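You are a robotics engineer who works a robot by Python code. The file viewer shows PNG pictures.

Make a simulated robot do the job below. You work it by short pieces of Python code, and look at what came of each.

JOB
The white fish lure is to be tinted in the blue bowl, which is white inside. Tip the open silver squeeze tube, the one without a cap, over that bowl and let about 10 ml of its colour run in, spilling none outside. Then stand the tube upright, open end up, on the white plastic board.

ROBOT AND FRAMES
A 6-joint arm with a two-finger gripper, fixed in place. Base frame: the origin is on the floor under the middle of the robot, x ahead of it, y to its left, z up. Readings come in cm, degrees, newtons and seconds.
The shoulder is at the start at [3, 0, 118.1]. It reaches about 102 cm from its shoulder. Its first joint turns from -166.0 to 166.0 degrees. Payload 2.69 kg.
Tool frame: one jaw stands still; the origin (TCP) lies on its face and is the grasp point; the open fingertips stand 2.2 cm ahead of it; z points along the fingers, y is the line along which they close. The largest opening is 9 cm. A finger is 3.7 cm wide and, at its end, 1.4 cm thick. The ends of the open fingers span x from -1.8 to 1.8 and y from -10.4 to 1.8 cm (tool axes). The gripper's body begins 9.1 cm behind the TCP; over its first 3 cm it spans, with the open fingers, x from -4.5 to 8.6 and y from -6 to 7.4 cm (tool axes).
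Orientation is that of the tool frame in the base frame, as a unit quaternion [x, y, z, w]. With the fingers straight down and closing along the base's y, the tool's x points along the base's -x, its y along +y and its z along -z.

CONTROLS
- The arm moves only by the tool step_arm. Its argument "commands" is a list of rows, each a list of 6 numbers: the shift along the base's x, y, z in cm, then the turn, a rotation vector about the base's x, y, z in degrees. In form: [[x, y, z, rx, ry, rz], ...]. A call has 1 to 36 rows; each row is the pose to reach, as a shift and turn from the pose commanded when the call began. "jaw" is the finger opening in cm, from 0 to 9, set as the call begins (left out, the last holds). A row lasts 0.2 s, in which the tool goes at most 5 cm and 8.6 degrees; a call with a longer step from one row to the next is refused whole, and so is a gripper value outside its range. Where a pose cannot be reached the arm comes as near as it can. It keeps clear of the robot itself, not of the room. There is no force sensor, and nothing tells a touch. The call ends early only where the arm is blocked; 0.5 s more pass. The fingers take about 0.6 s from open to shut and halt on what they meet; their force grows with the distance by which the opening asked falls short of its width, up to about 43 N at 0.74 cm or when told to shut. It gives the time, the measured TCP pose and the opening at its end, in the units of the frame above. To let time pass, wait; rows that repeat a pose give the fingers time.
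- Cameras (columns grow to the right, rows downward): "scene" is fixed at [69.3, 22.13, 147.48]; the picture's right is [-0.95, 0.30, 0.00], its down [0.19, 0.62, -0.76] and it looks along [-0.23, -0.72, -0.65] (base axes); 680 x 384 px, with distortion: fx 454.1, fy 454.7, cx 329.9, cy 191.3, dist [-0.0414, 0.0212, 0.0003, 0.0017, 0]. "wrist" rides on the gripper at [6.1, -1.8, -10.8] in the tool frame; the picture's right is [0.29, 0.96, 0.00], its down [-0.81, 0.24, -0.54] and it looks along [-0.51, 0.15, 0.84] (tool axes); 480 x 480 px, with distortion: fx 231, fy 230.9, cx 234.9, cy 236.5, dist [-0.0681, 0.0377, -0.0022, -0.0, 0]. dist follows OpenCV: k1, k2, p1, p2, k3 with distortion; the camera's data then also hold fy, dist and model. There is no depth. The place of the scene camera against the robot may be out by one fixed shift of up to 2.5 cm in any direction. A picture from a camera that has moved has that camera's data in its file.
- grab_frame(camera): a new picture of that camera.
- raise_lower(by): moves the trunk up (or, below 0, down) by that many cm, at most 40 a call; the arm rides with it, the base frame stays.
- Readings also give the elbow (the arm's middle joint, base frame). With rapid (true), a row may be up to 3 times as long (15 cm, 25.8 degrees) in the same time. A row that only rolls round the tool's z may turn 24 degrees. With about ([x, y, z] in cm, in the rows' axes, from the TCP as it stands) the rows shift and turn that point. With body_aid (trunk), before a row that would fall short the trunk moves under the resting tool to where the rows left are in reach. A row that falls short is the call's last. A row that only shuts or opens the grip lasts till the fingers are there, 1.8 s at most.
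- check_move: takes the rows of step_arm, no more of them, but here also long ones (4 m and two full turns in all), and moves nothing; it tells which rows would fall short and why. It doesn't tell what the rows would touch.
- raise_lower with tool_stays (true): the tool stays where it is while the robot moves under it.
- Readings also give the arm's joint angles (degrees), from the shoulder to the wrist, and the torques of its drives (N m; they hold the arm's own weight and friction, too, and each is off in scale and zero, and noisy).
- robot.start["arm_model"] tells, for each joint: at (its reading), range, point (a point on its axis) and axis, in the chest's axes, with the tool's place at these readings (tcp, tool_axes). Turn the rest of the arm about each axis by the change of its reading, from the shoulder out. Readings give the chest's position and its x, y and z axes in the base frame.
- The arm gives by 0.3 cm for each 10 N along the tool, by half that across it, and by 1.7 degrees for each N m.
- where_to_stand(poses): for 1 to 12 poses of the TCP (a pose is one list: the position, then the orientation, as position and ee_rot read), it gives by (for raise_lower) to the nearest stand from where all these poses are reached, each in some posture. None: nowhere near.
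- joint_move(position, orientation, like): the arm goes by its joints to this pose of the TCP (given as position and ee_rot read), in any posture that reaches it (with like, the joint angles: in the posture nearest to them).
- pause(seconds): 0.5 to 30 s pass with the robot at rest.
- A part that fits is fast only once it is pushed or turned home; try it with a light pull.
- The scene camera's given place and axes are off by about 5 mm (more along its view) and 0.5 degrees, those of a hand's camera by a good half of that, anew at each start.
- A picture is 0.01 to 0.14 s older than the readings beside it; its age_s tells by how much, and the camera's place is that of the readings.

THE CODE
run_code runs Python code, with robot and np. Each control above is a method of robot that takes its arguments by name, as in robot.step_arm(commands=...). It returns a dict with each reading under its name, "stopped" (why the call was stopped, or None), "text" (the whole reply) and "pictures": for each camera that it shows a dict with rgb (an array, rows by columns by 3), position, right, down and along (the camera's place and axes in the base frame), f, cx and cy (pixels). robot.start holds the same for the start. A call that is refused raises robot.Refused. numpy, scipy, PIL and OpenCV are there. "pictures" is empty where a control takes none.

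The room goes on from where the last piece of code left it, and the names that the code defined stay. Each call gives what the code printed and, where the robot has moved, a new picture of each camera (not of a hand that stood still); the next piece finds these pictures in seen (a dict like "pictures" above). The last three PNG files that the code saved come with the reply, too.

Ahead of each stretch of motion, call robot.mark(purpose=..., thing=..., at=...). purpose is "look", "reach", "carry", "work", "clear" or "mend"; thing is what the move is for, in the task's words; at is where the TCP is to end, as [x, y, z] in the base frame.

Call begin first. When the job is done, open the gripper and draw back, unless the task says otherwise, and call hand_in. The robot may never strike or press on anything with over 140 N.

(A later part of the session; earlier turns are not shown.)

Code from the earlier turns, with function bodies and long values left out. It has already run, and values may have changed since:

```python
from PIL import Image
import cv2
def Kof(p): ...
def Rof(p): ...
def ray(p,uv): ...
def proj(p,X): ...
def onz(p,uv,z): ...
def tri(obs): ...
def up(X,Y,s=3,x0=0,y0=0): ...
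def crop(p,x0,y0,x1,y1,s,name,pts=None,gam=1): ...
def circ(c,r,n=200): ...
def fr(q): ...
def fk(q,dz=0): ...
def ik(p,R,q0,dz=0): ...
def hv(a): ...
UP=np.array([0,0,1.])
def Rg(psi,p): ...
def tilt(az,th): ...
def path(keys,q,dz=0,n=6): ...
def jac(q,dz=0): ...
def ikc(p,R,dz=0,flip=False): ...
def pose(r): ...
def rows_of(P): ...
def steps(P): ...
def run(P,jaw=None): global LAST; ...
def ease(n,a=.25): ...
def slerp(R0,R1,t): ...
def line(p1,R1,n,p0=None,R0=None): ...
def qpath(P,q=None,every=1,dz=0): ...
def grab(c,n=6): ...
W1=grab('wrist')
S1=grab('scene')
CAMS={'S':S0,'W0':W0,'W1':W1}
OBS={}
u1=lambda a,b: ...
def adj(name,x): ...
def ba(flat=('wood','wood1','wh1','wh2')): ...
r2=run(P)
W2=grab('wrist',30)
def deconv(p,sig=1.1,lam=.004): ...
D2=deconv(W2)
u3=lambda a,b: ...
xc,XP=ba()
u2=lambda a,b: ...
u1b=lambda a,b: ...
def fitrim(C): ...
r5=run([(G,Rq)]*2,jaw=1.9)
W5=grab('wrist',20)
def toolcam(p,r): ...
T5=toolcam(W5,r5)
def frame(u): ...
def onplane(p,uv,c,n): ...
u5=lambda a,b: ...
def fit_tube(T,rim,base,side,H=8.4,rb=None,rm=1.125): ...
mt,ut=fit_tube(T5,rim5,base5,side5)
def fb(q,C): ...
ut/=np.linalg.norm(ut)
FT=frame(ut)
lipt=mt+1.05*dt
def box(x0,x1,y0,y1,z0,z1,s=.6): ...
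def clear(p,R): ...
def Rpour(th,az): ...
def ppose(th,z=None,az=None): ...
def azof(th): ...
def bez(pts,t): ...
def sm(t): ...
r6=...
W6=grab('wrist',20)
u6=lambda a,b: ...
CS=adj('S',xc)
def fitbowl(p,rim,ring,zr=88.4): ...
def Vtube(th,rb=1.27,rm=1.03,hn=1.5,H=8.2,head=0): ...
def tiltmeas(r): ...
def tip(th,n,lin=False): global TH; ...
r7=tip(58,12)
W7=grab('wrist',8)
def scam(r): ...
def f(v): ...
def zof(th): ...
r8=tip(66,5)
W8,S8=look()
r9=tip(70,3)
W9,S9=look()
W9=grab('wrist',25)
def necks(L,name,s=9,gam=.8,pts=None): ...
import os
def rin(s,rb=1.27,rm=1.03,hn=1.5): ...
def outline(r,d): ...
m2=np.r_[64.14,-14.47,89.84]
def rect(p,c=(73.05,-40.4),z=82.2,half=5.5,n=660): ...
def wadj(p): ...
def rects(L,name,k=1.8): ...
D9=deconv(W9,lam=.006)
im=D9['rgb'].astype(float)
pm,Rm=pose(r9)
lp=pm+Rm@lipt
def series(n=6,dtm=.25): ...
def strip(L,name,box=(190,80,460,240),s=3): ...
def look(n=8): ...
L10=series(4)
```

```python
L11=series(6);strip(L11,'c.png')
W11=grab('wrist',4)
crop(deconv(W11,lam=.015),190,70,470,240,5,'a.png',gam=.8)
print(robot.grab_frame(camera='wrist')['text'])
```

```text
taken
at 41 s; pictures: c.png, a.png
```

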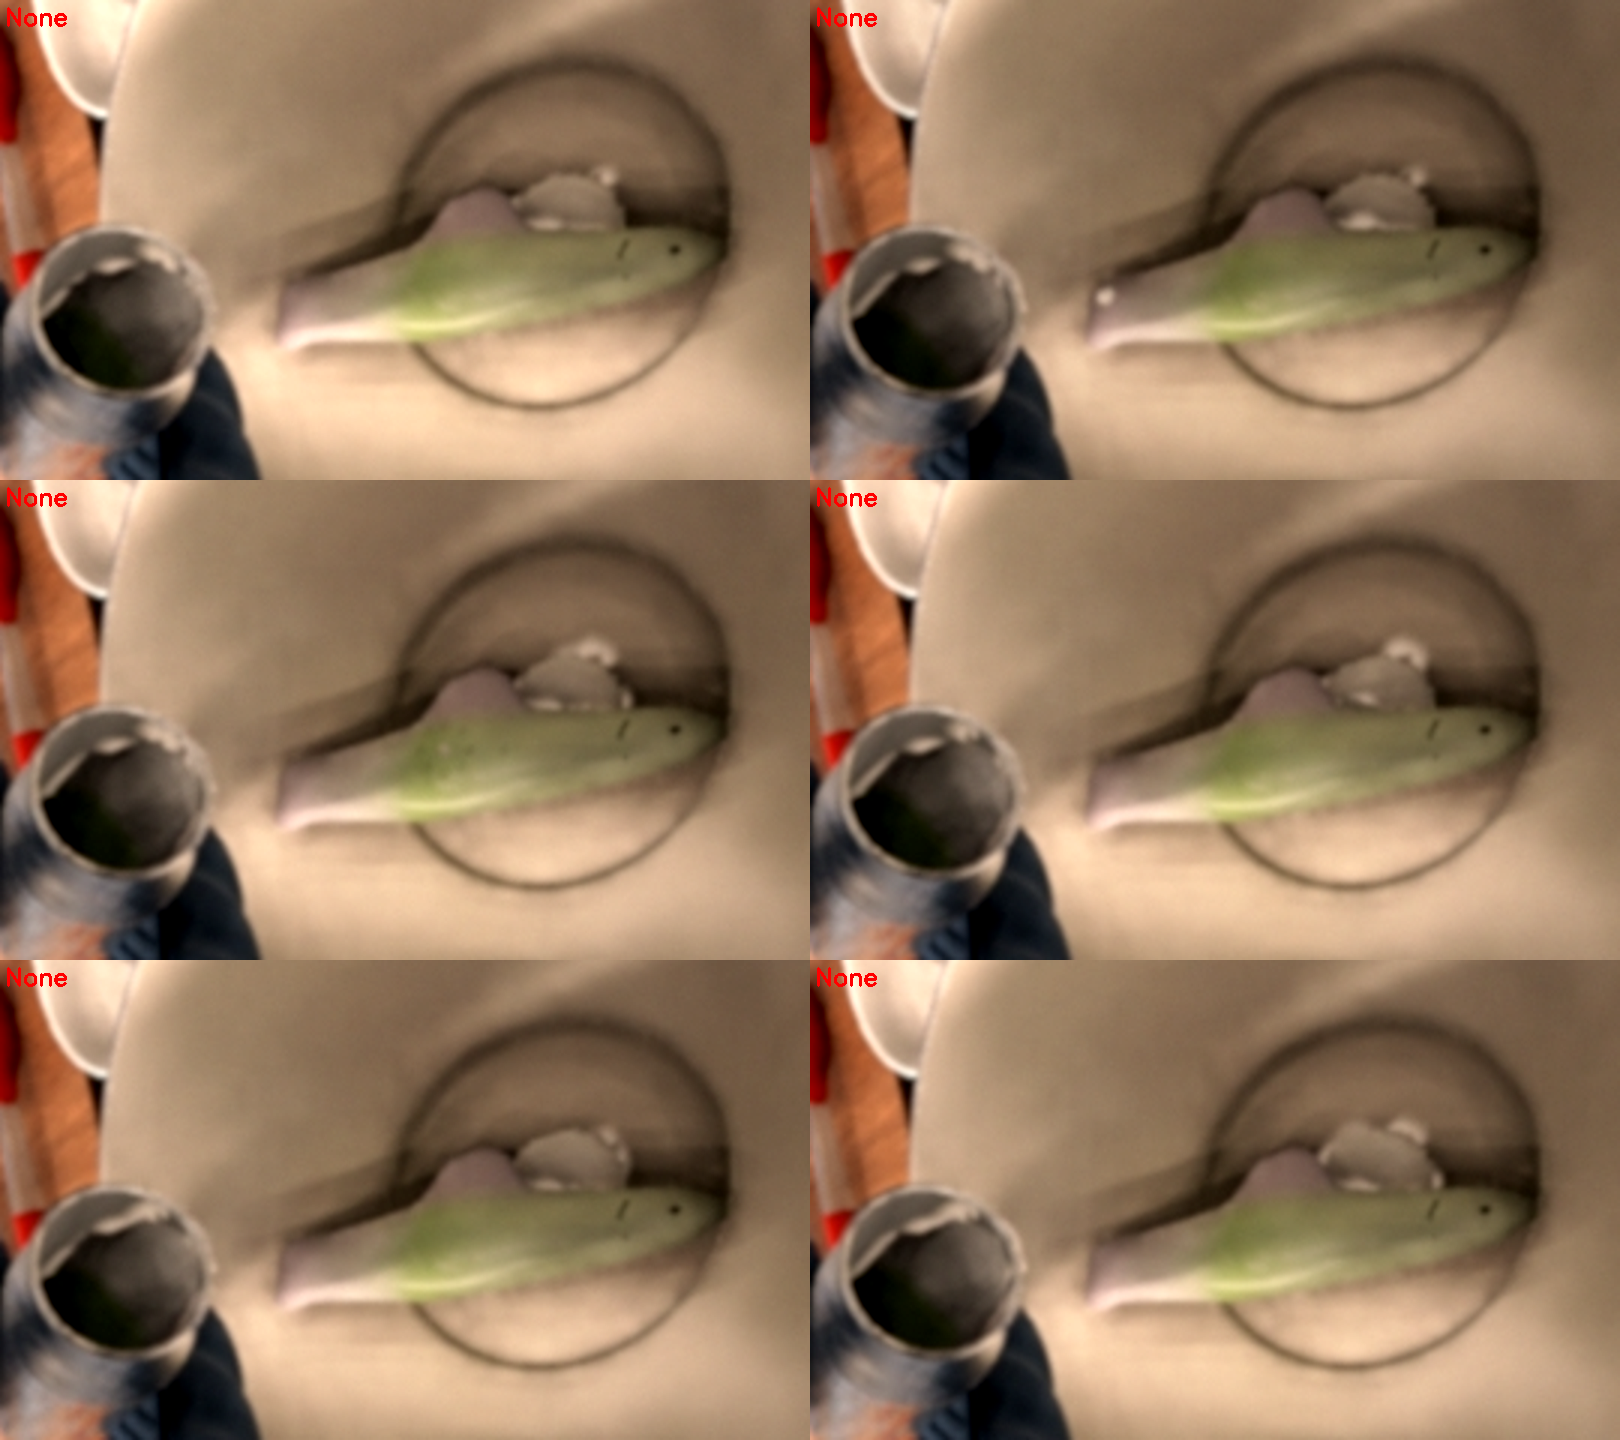

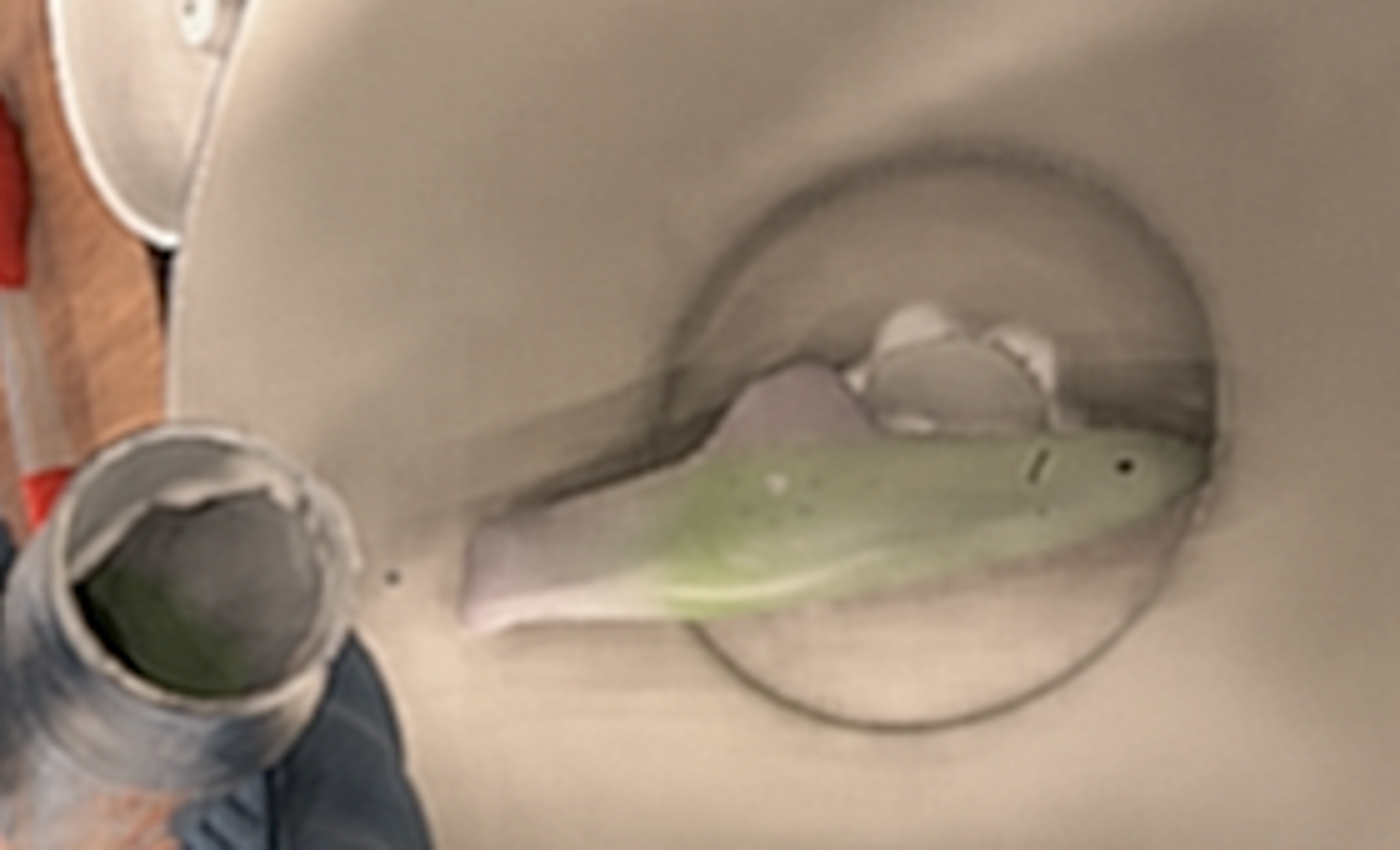

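```python
r12=tip(77,10)
L12=series(6);strip(L12,'c.png')
W12=grab('wrist',3)
crop(deconv(W12,lam=.02),190,60,480,240,5,'a.png',gam=.8)
S12=grab('scene',2);crop(S12,155,180,255,270,10,'b.png',gam=.7)
```

```text
t 47.6 stopped None pos [ 73.36 -36.85  91.75] err [-0.19 -0.07  0.17] [ 0.5  -0.05 -0.02] grip 2.25 q [40.3, 67.8, 0.0, 68.9, 83.4, 47.8, 162.0]
tilt 77.47 lip [ 72.39 -41.26  92.54]
at 50 s; pictures: scene, wrist, c.png, a.png, b.png
```

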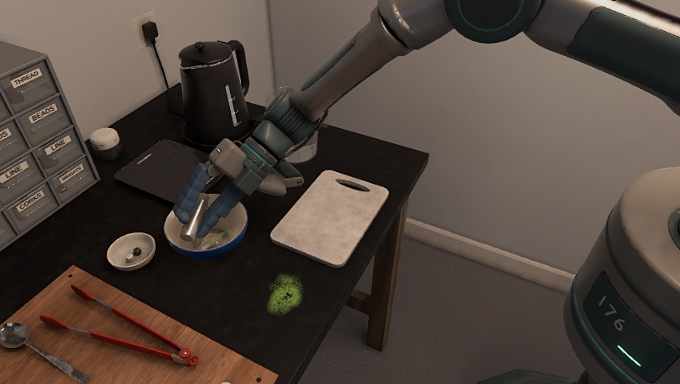

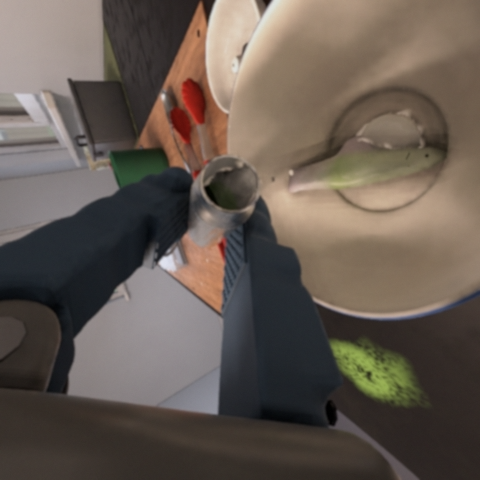

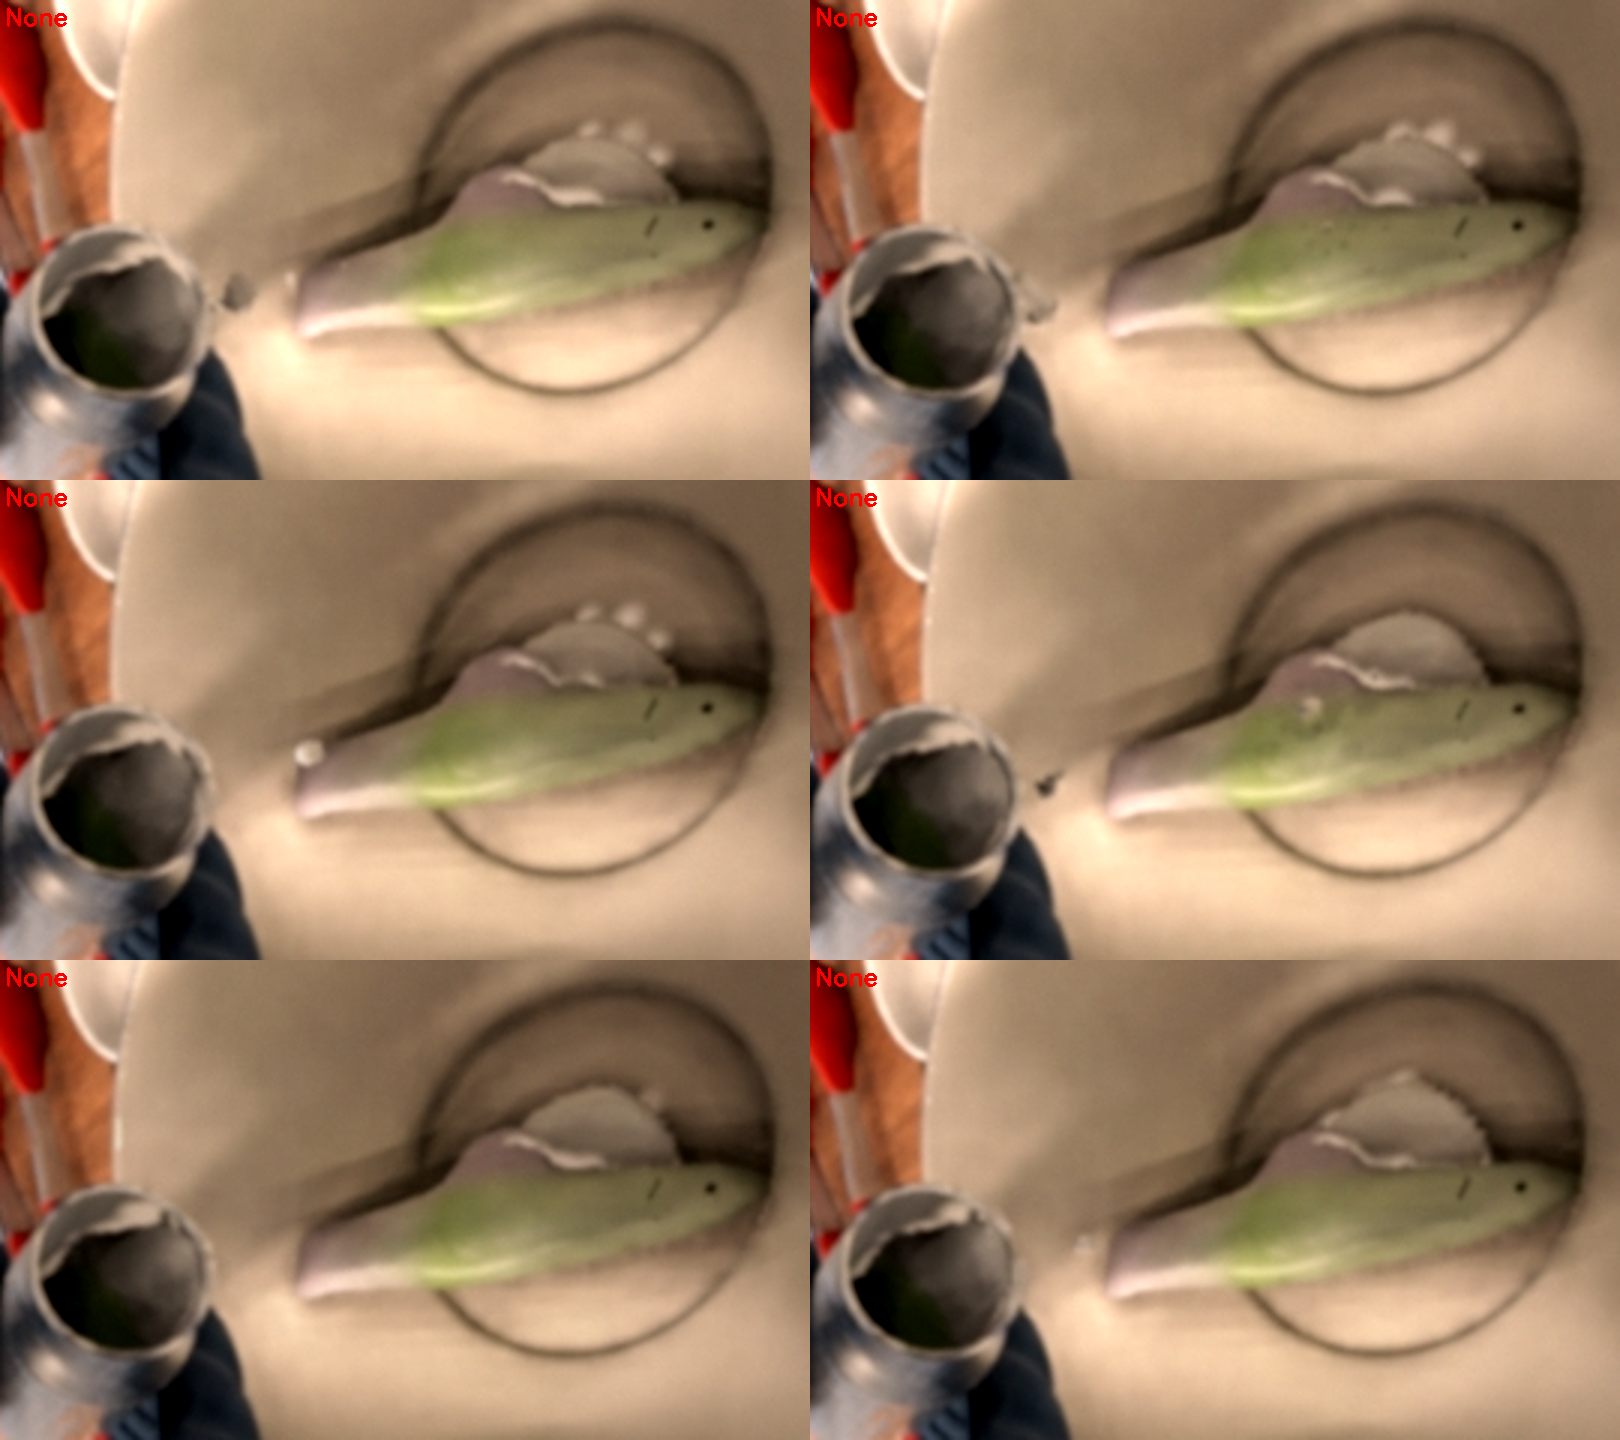

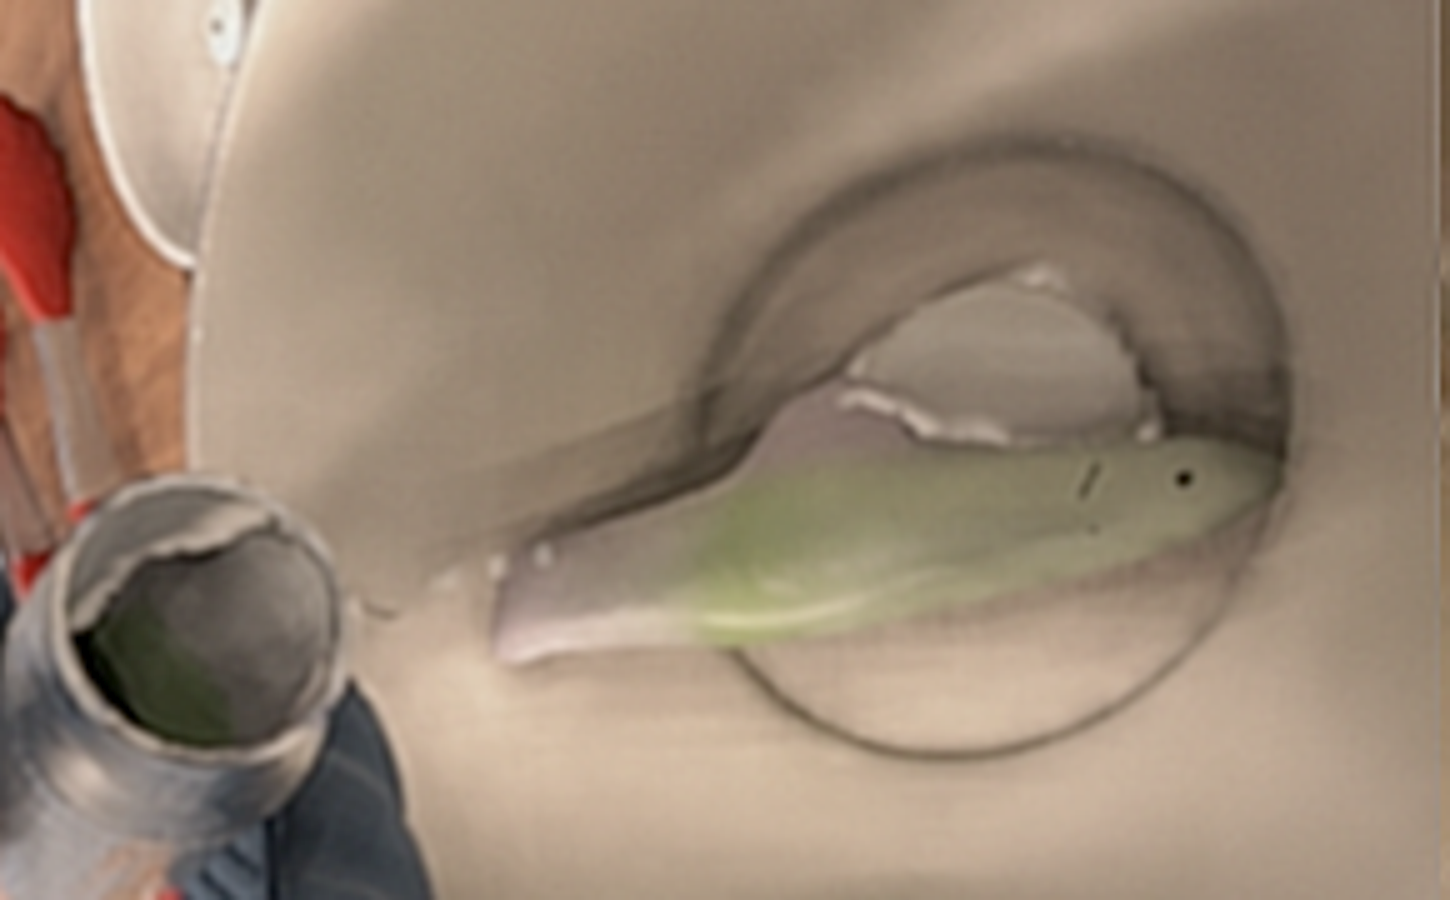

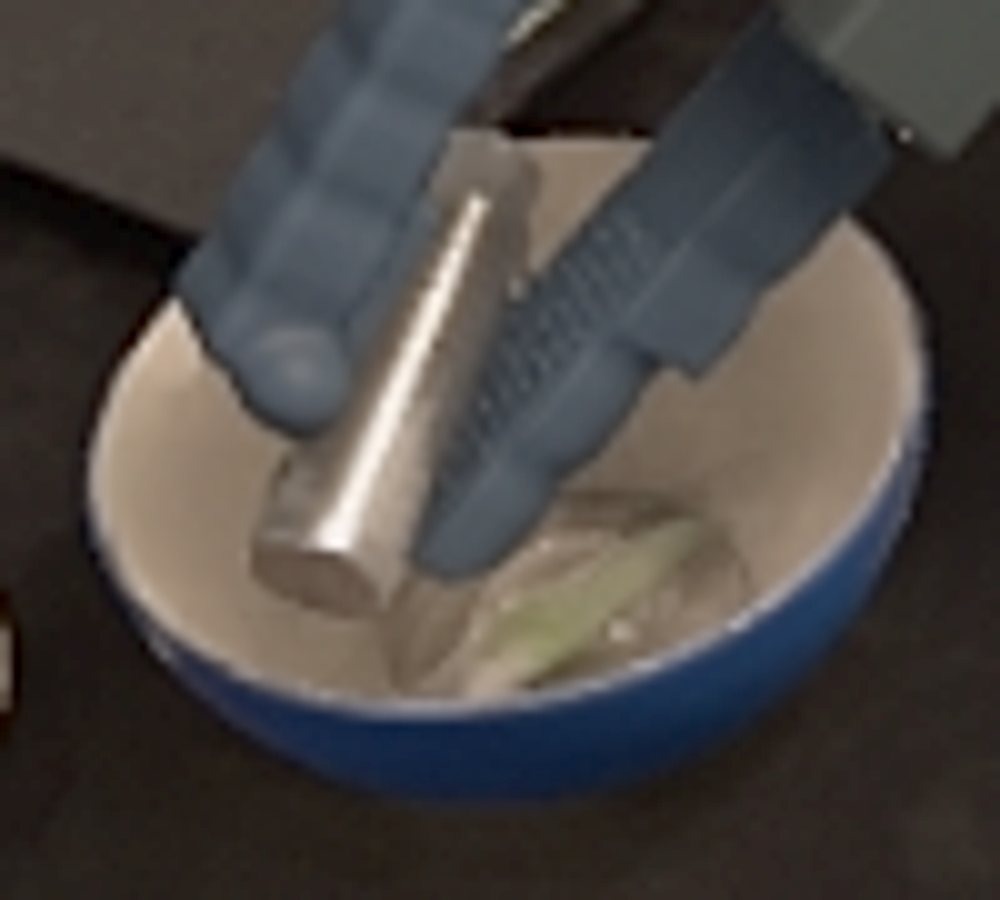

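```python
def rects(L,name,k=1.6,n=520,cols=3,half=4.5,z=82.2):
    ims=[]
    for p in L:
        i=rect(wadj(deconv(p,lam=.03)),half=half,n=n,z=z).astype(float);i=np.clip((i/np.median(i)-1)*140*k+140,0,255).astype(np.uint8)
        for g in range(-4,5):
            x=int((g+half)/(2*half)*(n-1));cv2.line(i,(x,0),(x,8),(0,0,255),1);cv2.line(i,(0,x),(8,x),(0,0,255),1)
        ims.append(i)
    while len(ims)%cols: ims.append(ims[0]*0)
    Image.fromarray(np.vstack([np.hstack(ims[i:i+cols]) for i in range(0,len(ims),cols)])).save(name)
L13=series(6)
rects([L11[0][1],W11,L12[0][1],W12,L13[0][1],L13[-1][1]],'a.png')
strip(L13,'c.png')
```

```text
at 54 s; pictures: a.png, c.png
```

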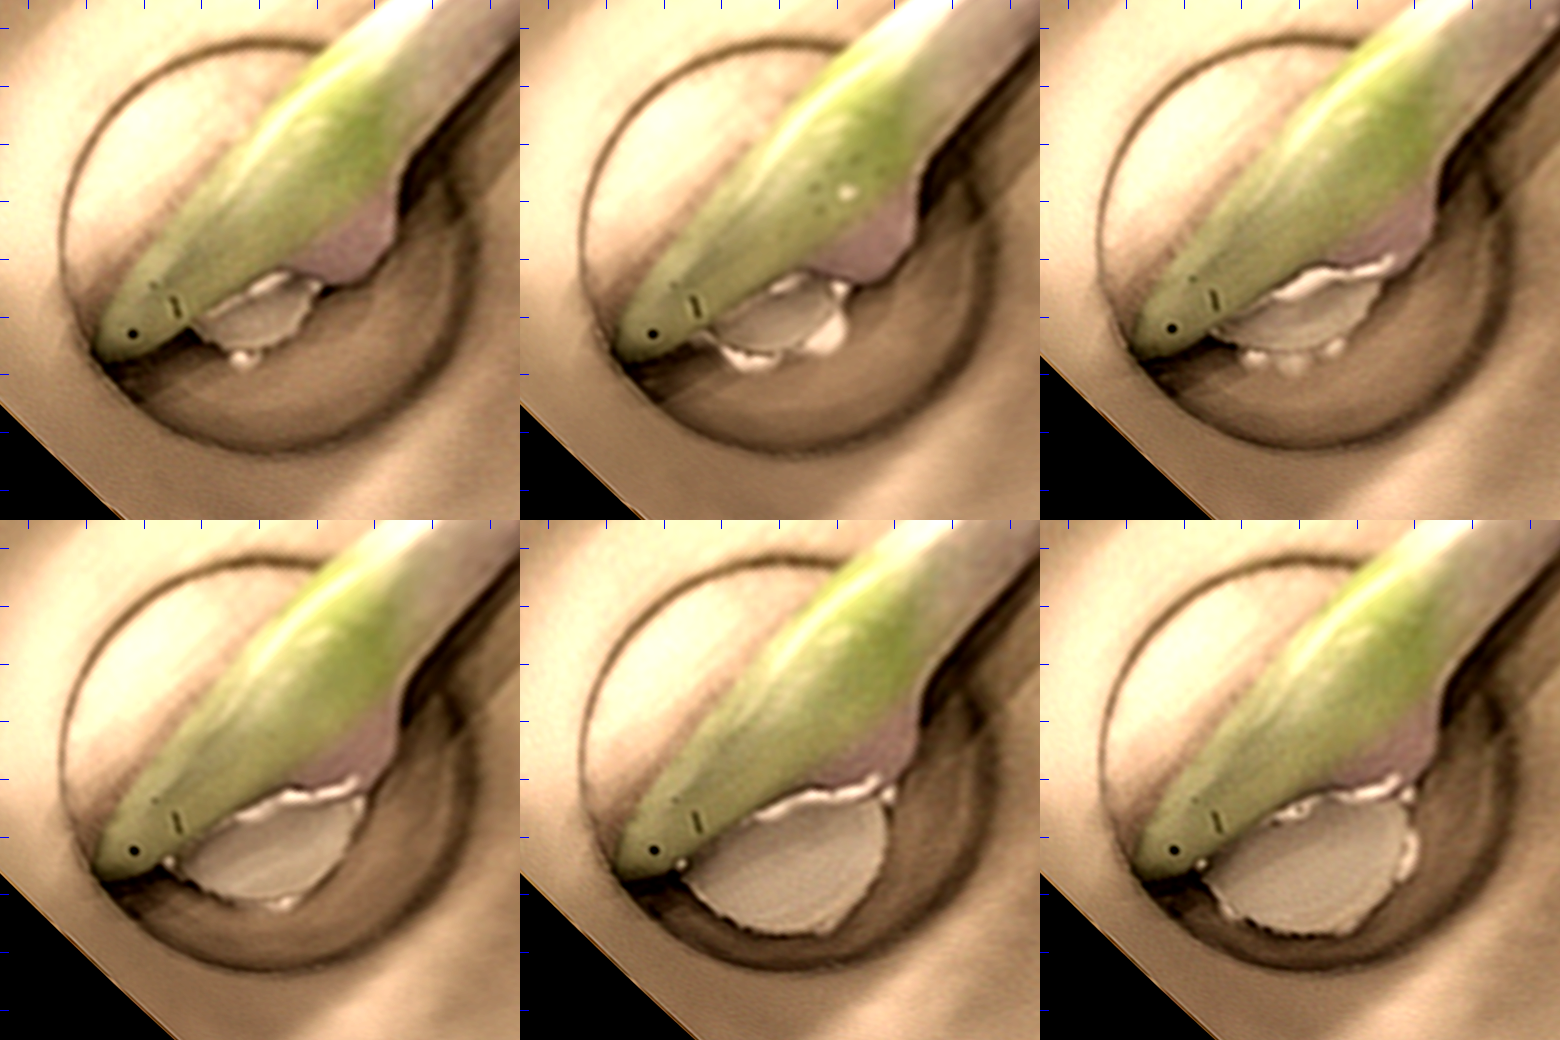

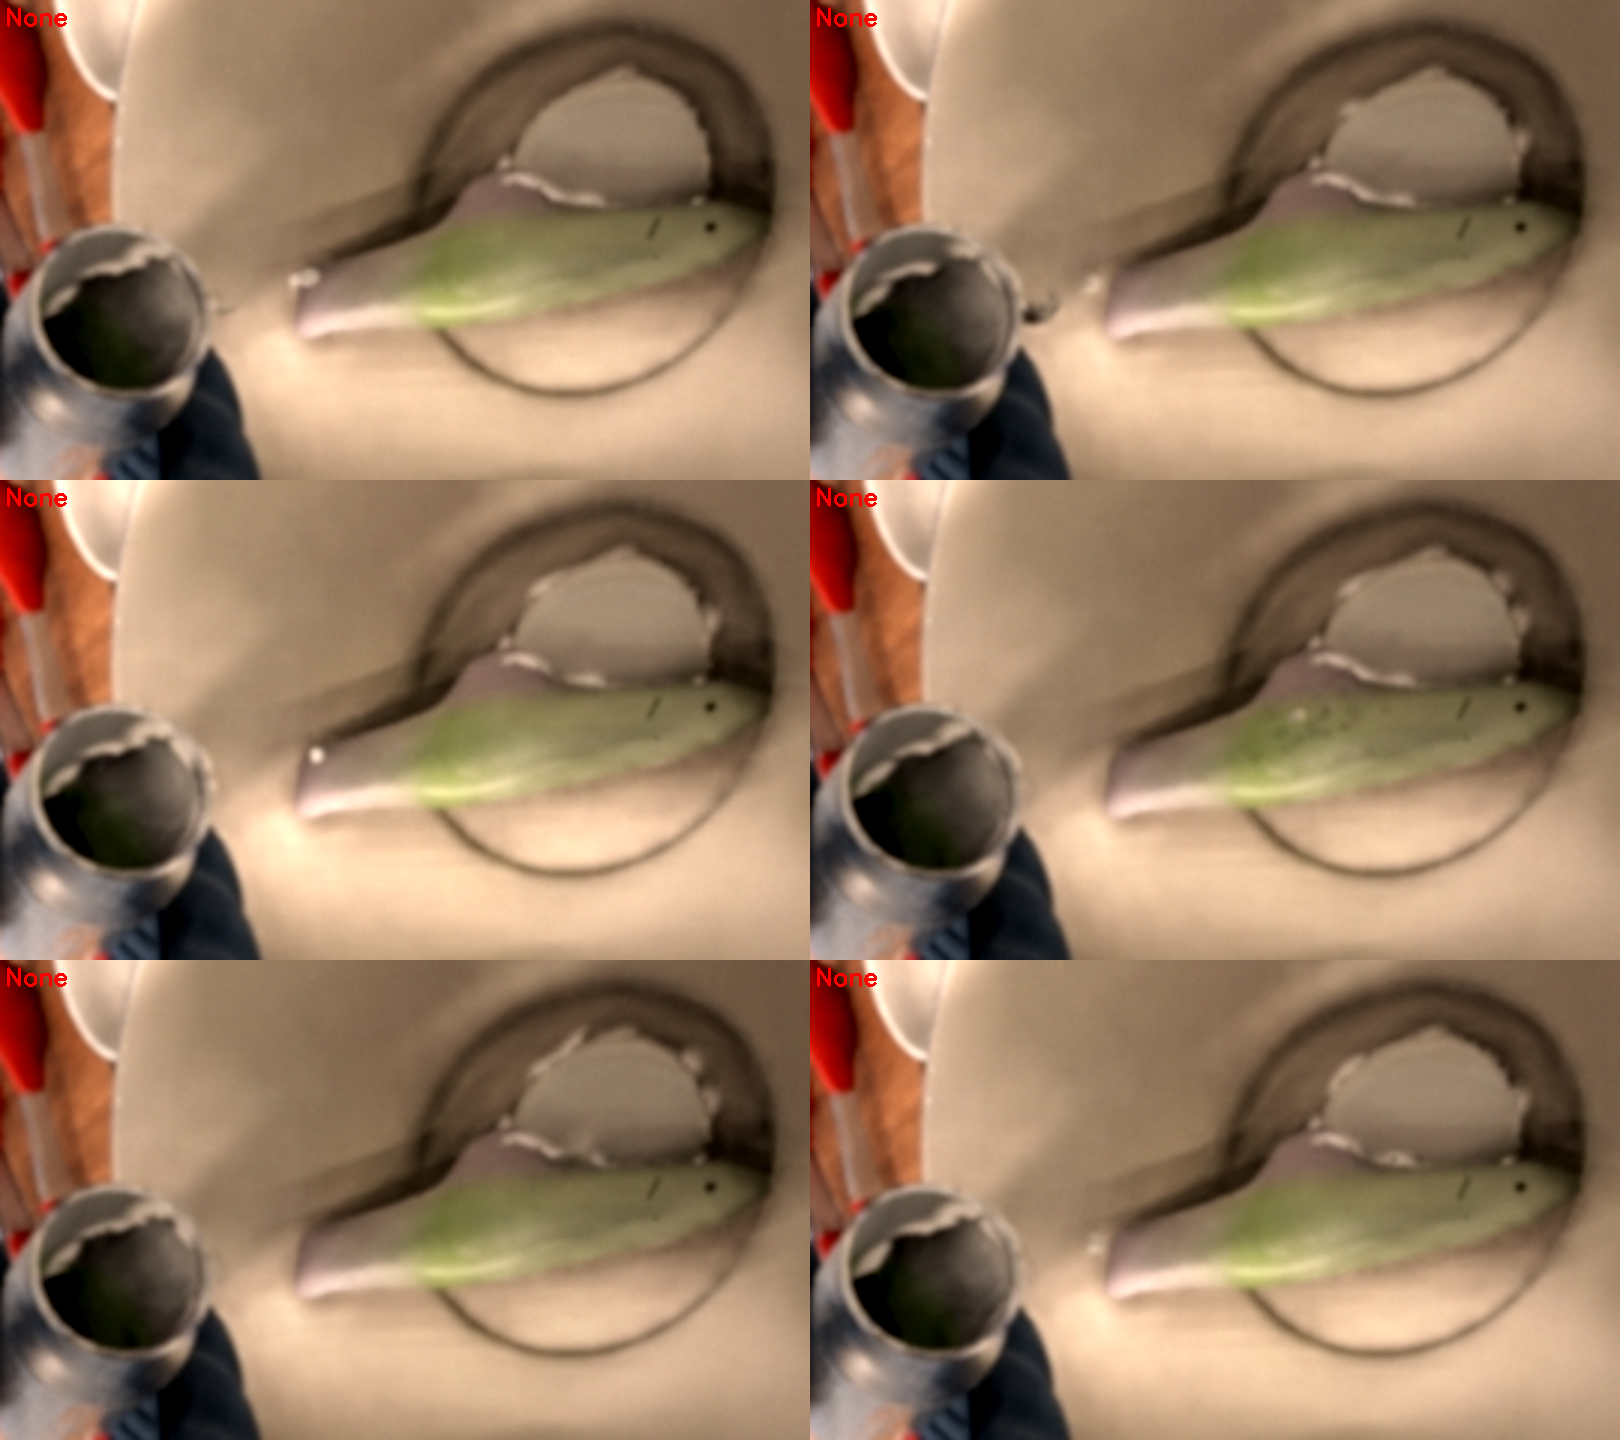

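```python
W14=grab('wrist',2)
import matplotlib
```

```text
Traceback (most recent call last):
  File "code36", line 3, in <module>
    import matplotlib
ModuleNotFoundError: No module named 'matplotlib'
at 58 s; pictures: none, as the robot has not moved
```

```python
def side(p,m,u,gam=.7,s=110):
    o=np.array(p['position']);v=m-4*u-o;w=np.cross(u,v);w/=np.linalg.norm(w)
    a=np.arange(-2,2,1/s);b=np.arange(-1.5,10,1/s);A,B=np.meshgrid(a,b)
    X=m+A.ravel()[:,None]*w-B.ravel()[:,None]*u
    uv=proj(p,X).astype(np.float32);src=p.get('rgbf',p['rgb']).astype(np.float32)
    raw=cv2.remap(src,uv[:,0].reshape(A.shape),uv[:,1].reshape(A.shape),cv2.INTER_CUBIC)
    im=(255*np.clip(raw/255,0,1)**gam).astype(np.uint8)
    for x in(-1.5,-1,0,1,1.5):
        for y in range(0,10): cv2.circle(im,(int((x+2)*s),int((y+1.5)*s)),2,(0,255,255),-1)
    return im,raw,a,b
def edges(raw,a,b,rows):
    for b0,b1 in rows:
        g=raw[(b>b0)&(b<b1)].mean(0);d=np.linalg.norm(np.gradient(g,axis=0),axis=1)
        l=(a<-1.0)&(a>-1.75);r=(a>1.0)&(a<1.75);el,er=a[l][d[l].argmax()],a[r][d[r].argmax()]
        print('  ',b0,b1,round(el,2),round(er,2),'width',round(er-el,2))
def sadj(p):
    q=dict(CS);q['rgb']=p['rgb'];q['rgbf']=p.get('rgbf',p['rgb']);return q
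ims=[]
m_=onz(CS,OBS['mouth']['S'],90.1)
for p,m,u in((sadj(S1),m_,UP),(W1,np.r_[64.14,-14.47,89.84],UP),(sadj(S12),pose(r12)[0]+pose(r12)[1]@mt,pose(r12)[1]@ut),(sadj(S9),pose(r9)[0]+pose(r9)[1]@mt,pose(r9)[1]@ut)):
    im,raw,a,b=side(p,m,u);ims.append(im);print('view');edges(raw,a,b,[(-.1,.1),(1.2,1.8),(2.5,4),(4,6),(6,7),(7,8)])
Image.fromarray(np.hstack(ims)).save('b.png')
W15=grab('wrist',2);rects([L13[-1][1],W14,W15],'a.png')
```

```text
view
   -0.1 0.1 -1.08 1.08 width 2.16
   1.2 1.8 -1.35 1.32 width 2.67
   2.5 4 -1.32 1.01 width 2.33
   4 6 -1.28 1.25 width 2.53
   6 7 -1.33 1.27 width 2.6
   7 8 -1.31 1.25 width 2.55
view
   -0.1 0.1 -1.09 1.16 width 2.25
   1.2 1.8 -1.26 1.38 width 2.65
   2.5 4 -1.1 1.39 width 2.49
   4 6 -1.21 1.34 width 2.55
   6 7 -1.22 1.26 width 2.48
   7 8 -1.15 1.35 width 2.5
view
   -0.1 0.1 -1.0 1.08 width 2.08
   1.2 1.8 -1.46 1.01 width 2.47
   2.5 4 -1.03 1.39 width 2.42
   4 6 -1.0 1.01 width 2.01
   6 7 -1.0 1.45 width 2.45
   7 8 -1.05 1.47 width 2.52
view
   -0.1 0.1 -1.14 1.37 width 2.51
   1.2 1.8 -1.58 1.05 width 2.63
   2.5 4 -1.19 1.13 width 2.32
   4 6 -1.15 1.25 width 2.4
   6 7 -1.16 1.35 width 2.51
   7 8 -1.2 1.35 width 2.55
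at 62 s; pictures: b.png, a.png
```

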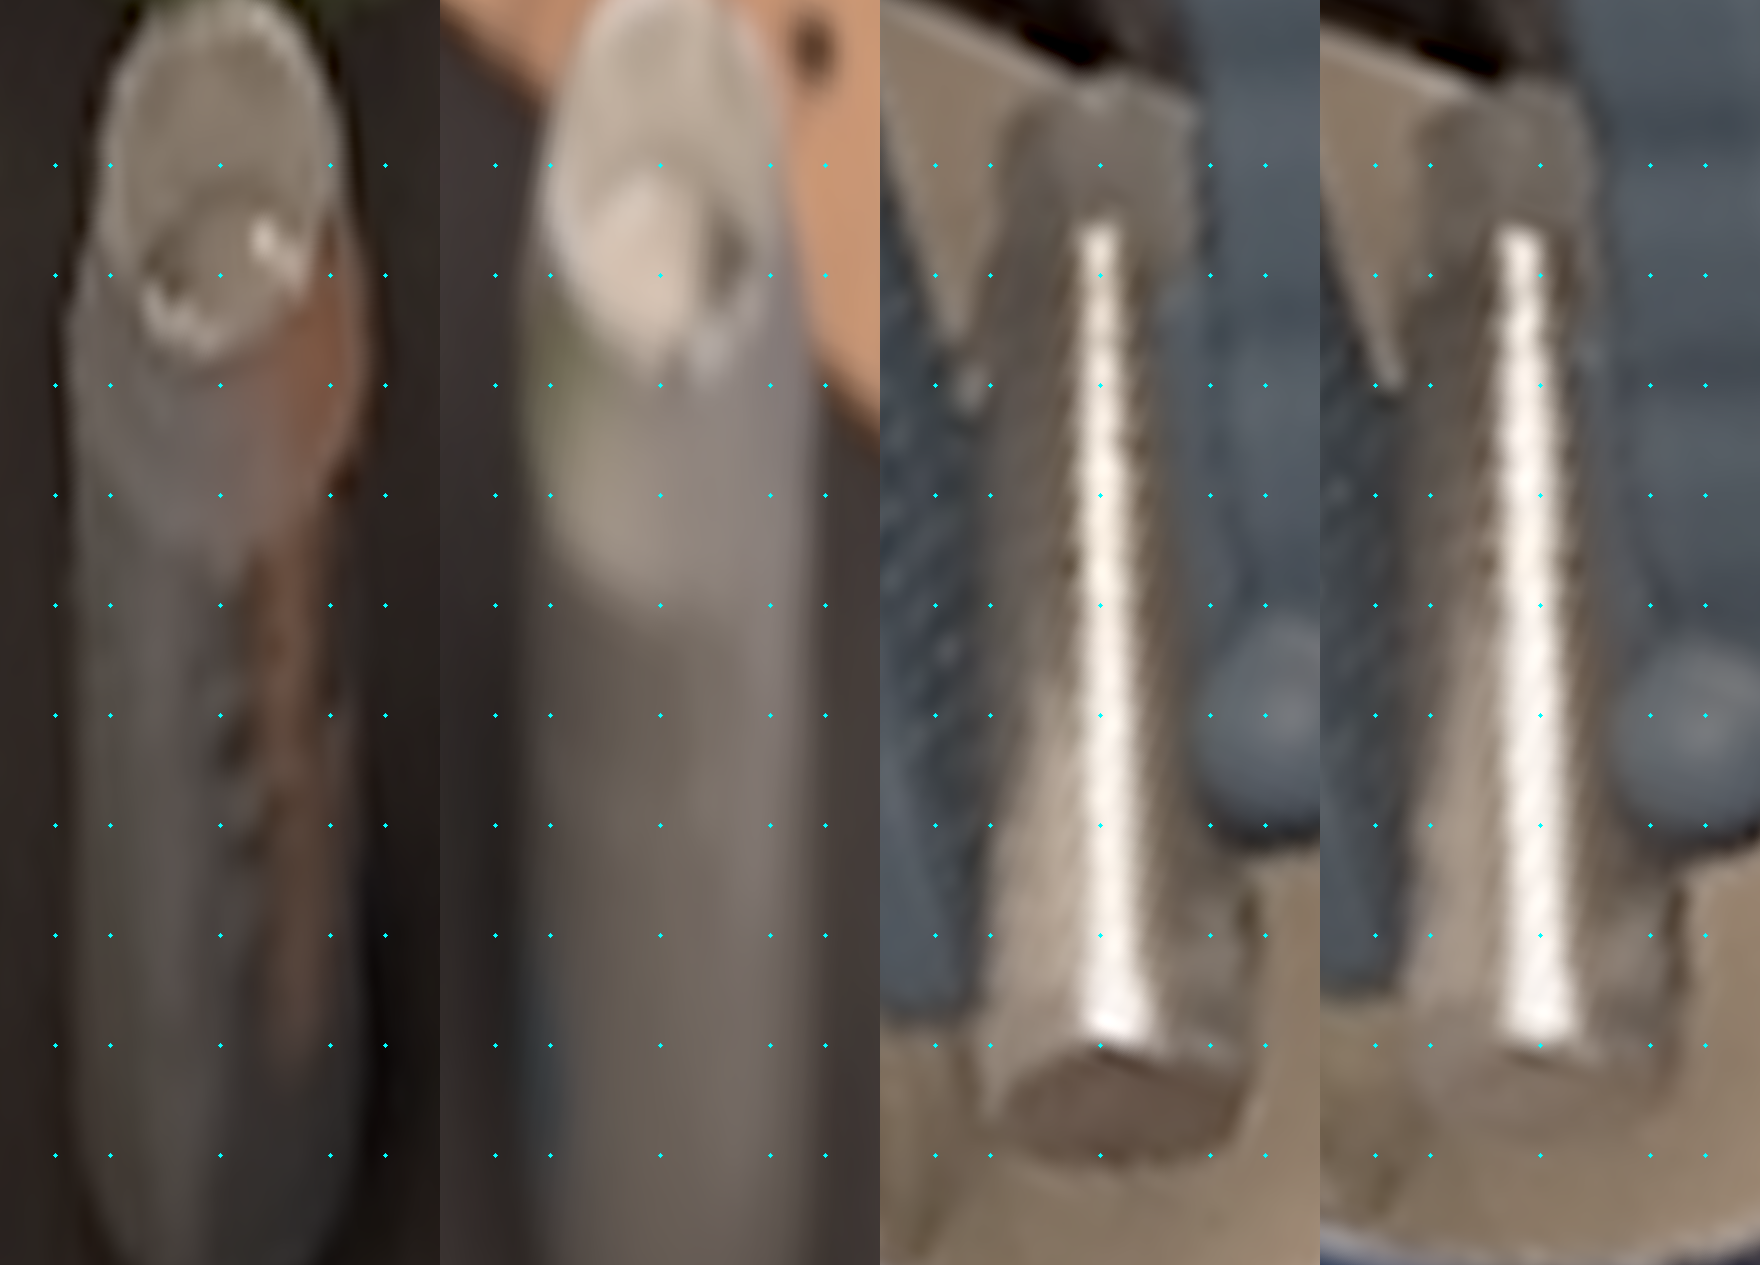

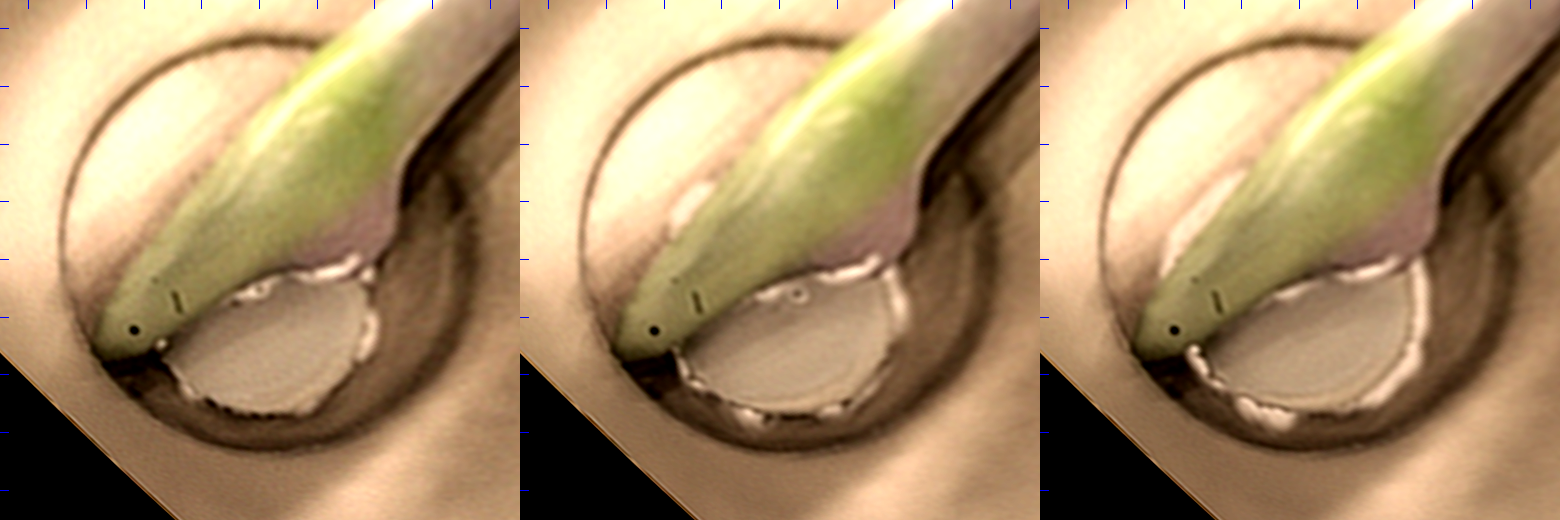

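```python
L16=series(6);strip(L16,'c.png');rects([W15,L16[-1][1]],'a.png',cols=2)
from scipy.optimize import brentq
for rb,rm in((1.13,.93),(1.2,.97),(1.2,1.03),(1.25,1.02),(1.2,1.2)):
    for hd in(0,.15):
        V=lambda t:Vtube(t,rb=rb,rm=rm,H=8.45,head=hd)
        print(rb,rm,hd,'V0',round(V(72.7)+.7,1),'out at 77.5/79.5/80.5/81.5',[round(V(72.7)+.7-V(t),1) for t in(77.47,79.5,80.5,81.5)],'10 ml at',round(brentq(lambda t:V(72.7)+.7-V(t)-10,73,89),1))
```

```text
1.13 0.93 0 V0 22.3 out at 77.5/79.5/80.5/81.5 [5.5, 8.1, 9.5, 10.9] 10 ml at 80.9
1.13 0.93 0.15 V0 24.1 out at 77.5/79.5/80.5/81.5 [4.8, 7.4, 8.7, 10.1] 10 ml at 81.4
1.2 0.97 0 V0 24.5 out at 77.5/79.5/80.5/81.5 [6.2, 9.1, 10.6, 12.0] 10 ml at 80.1
1.2 0.97 0.15 V0 26.5 out at 77.5/79.5/80.5/81.5 [5.6, 8.4, 9.8, 11.3] 10 ml at 80.6
1.2 1.03 0 V0 23.7 out at 77.5/79.5/80.5/81.5 [6.4, 9.4, 10.8, 12.3] 10 ml at 79.9
1.2 1.03 0.15 V0 25.8 out at 77.5/79.5/80.5/81.5 [5.8, 8.7, 10.2, 11.7] 10 ml at 80.4
1.25 1.02 0 V0 25.7 out at 77.5/79.5/80.5/81.5 [6.8, 9.9, 11.4, 12.9] 10 ml at 79.6
1.25 1.02 0.15 V0 28.0 out at 77.5/79.5/80.5/81.5 [6.2, 9.2, 10.8, 12.3] 10 ml at 80.0
1.2 1.2 0 V0 21.5 out at 77.5/79.5/80.5/81.5 [7.0, 10.0, 11.4, 12.8] 10 ml at 79.5
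1.2 1.2 0.15 V0 23.8 out at 77.5/79.5/80.5/81.5 [6.6, 9.5, 11.0, 12.5] 10 ml at 79.8
at 66 s; pictures: c.png, a.png
```

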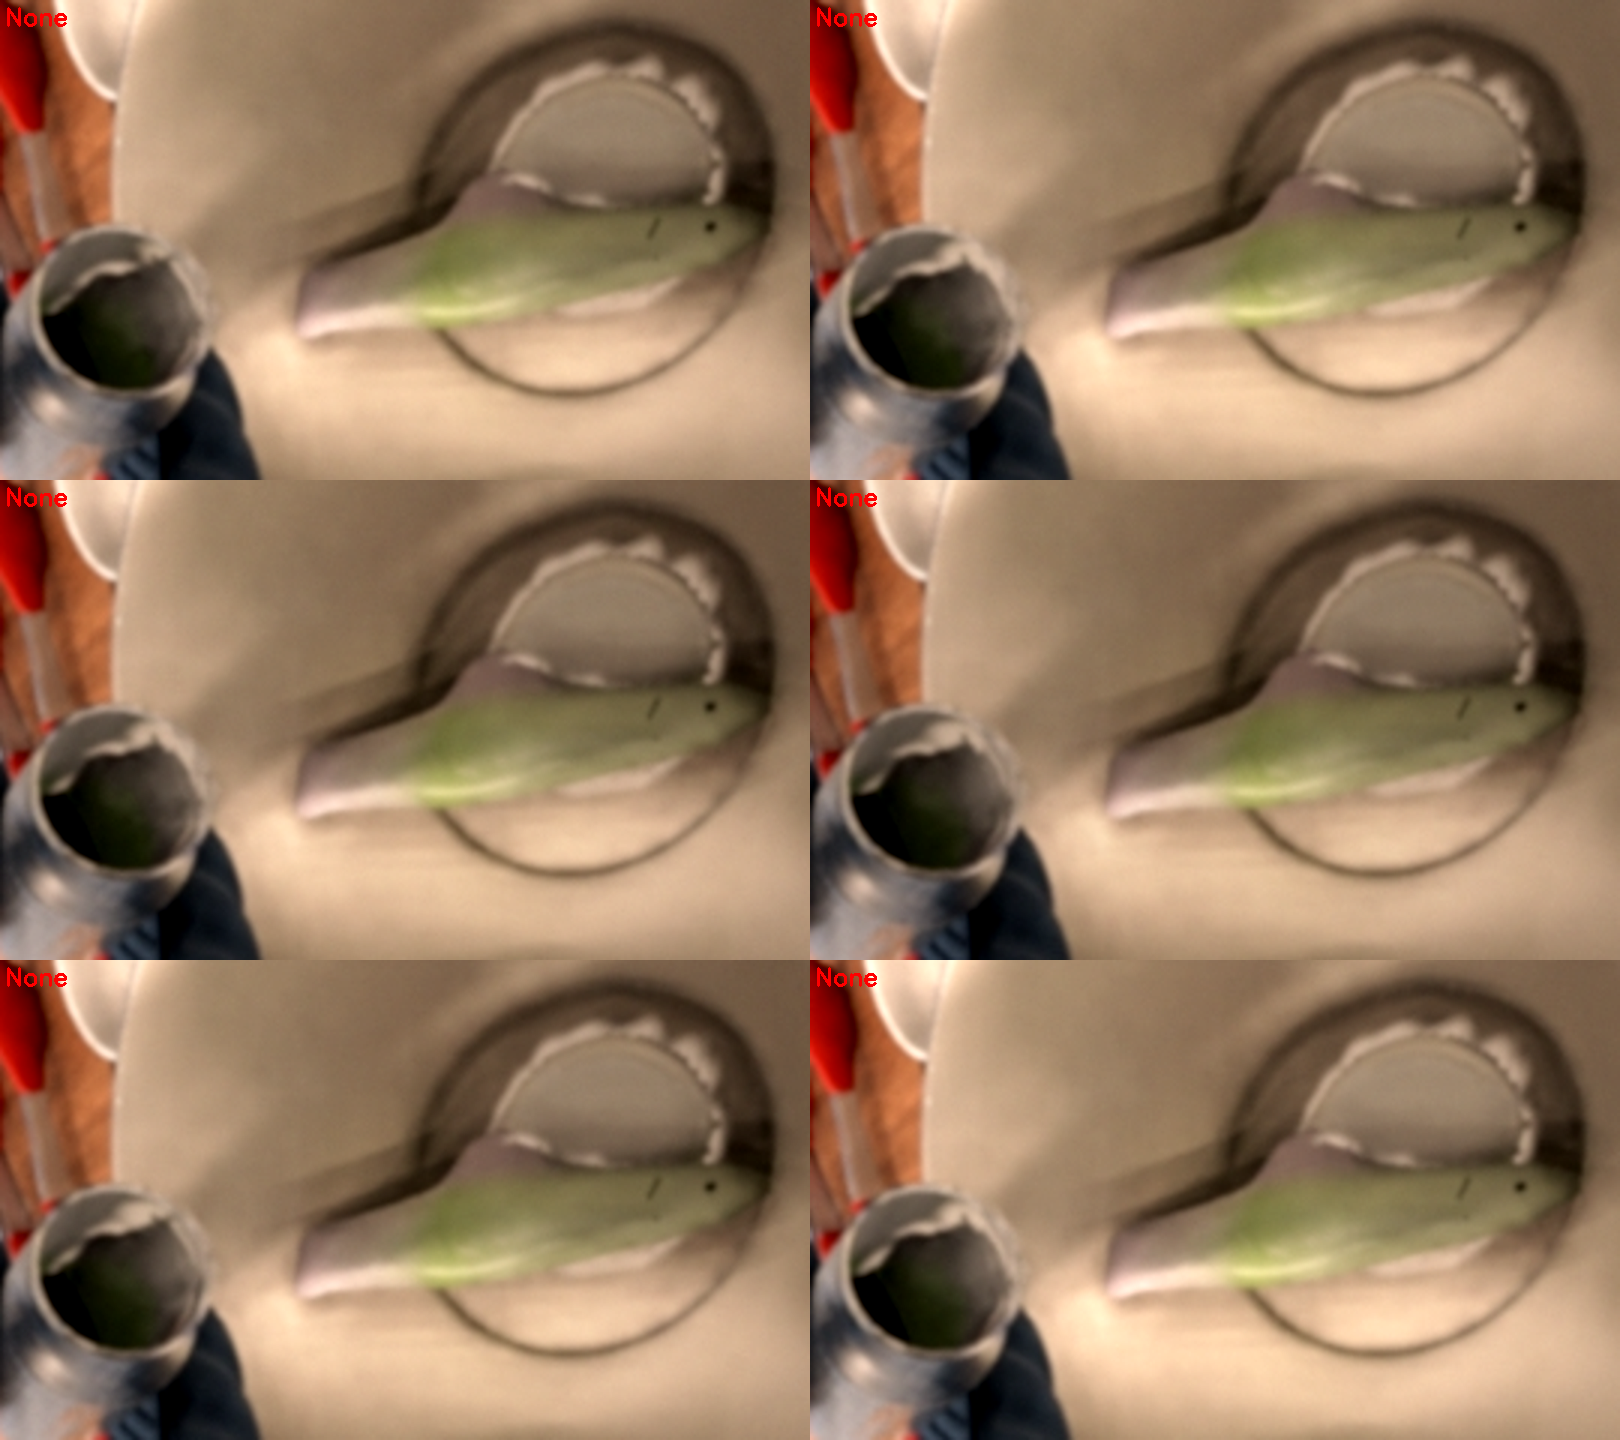

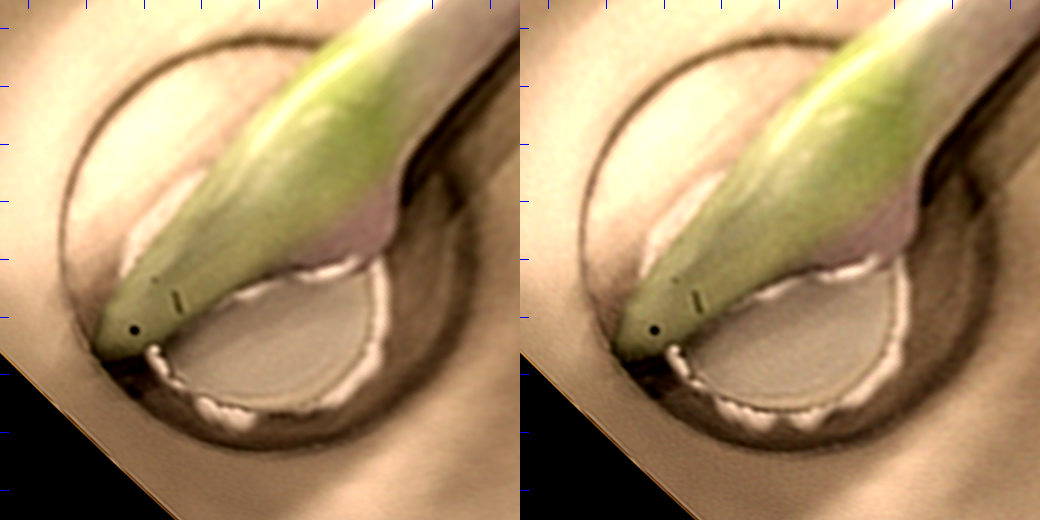

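```python
W17=grab('wrist',10);S17=grab('scene',25)
def nrm(i,k=1.8): i=i.astype(float);return np.clip((i/np.median(i)-1)*140*k+140,0,255).astype(np.uint8)
a=nrm(rect(wadj(deconv(W17,lam=.008)),half=4.5,n=800));b=nrm(rect(sadj(S17),half=4.5,n=800),2.5)
Image.fromarray(np.hstack([a,b])).save('a.png')
D=deconv(W17,lam=.006);D['rgb']=np.clip((D['rgb']-120.)*1.8+130,0,255).astype(np.uint8);crop(D,330,85,455,215,10,'b.png')
D=dict(S17);D['rgb']=np.clip((S17['rgbf']-90.)*3+120,0,255).astype(np.uint8);crop(D,190,222,235,255,26,'c.png')
print(wadj(W17)['position'])
```

```text
[ 67.58 -46.1   97.59]
at 72 s; pictures: a.png, b.png, c.png
```

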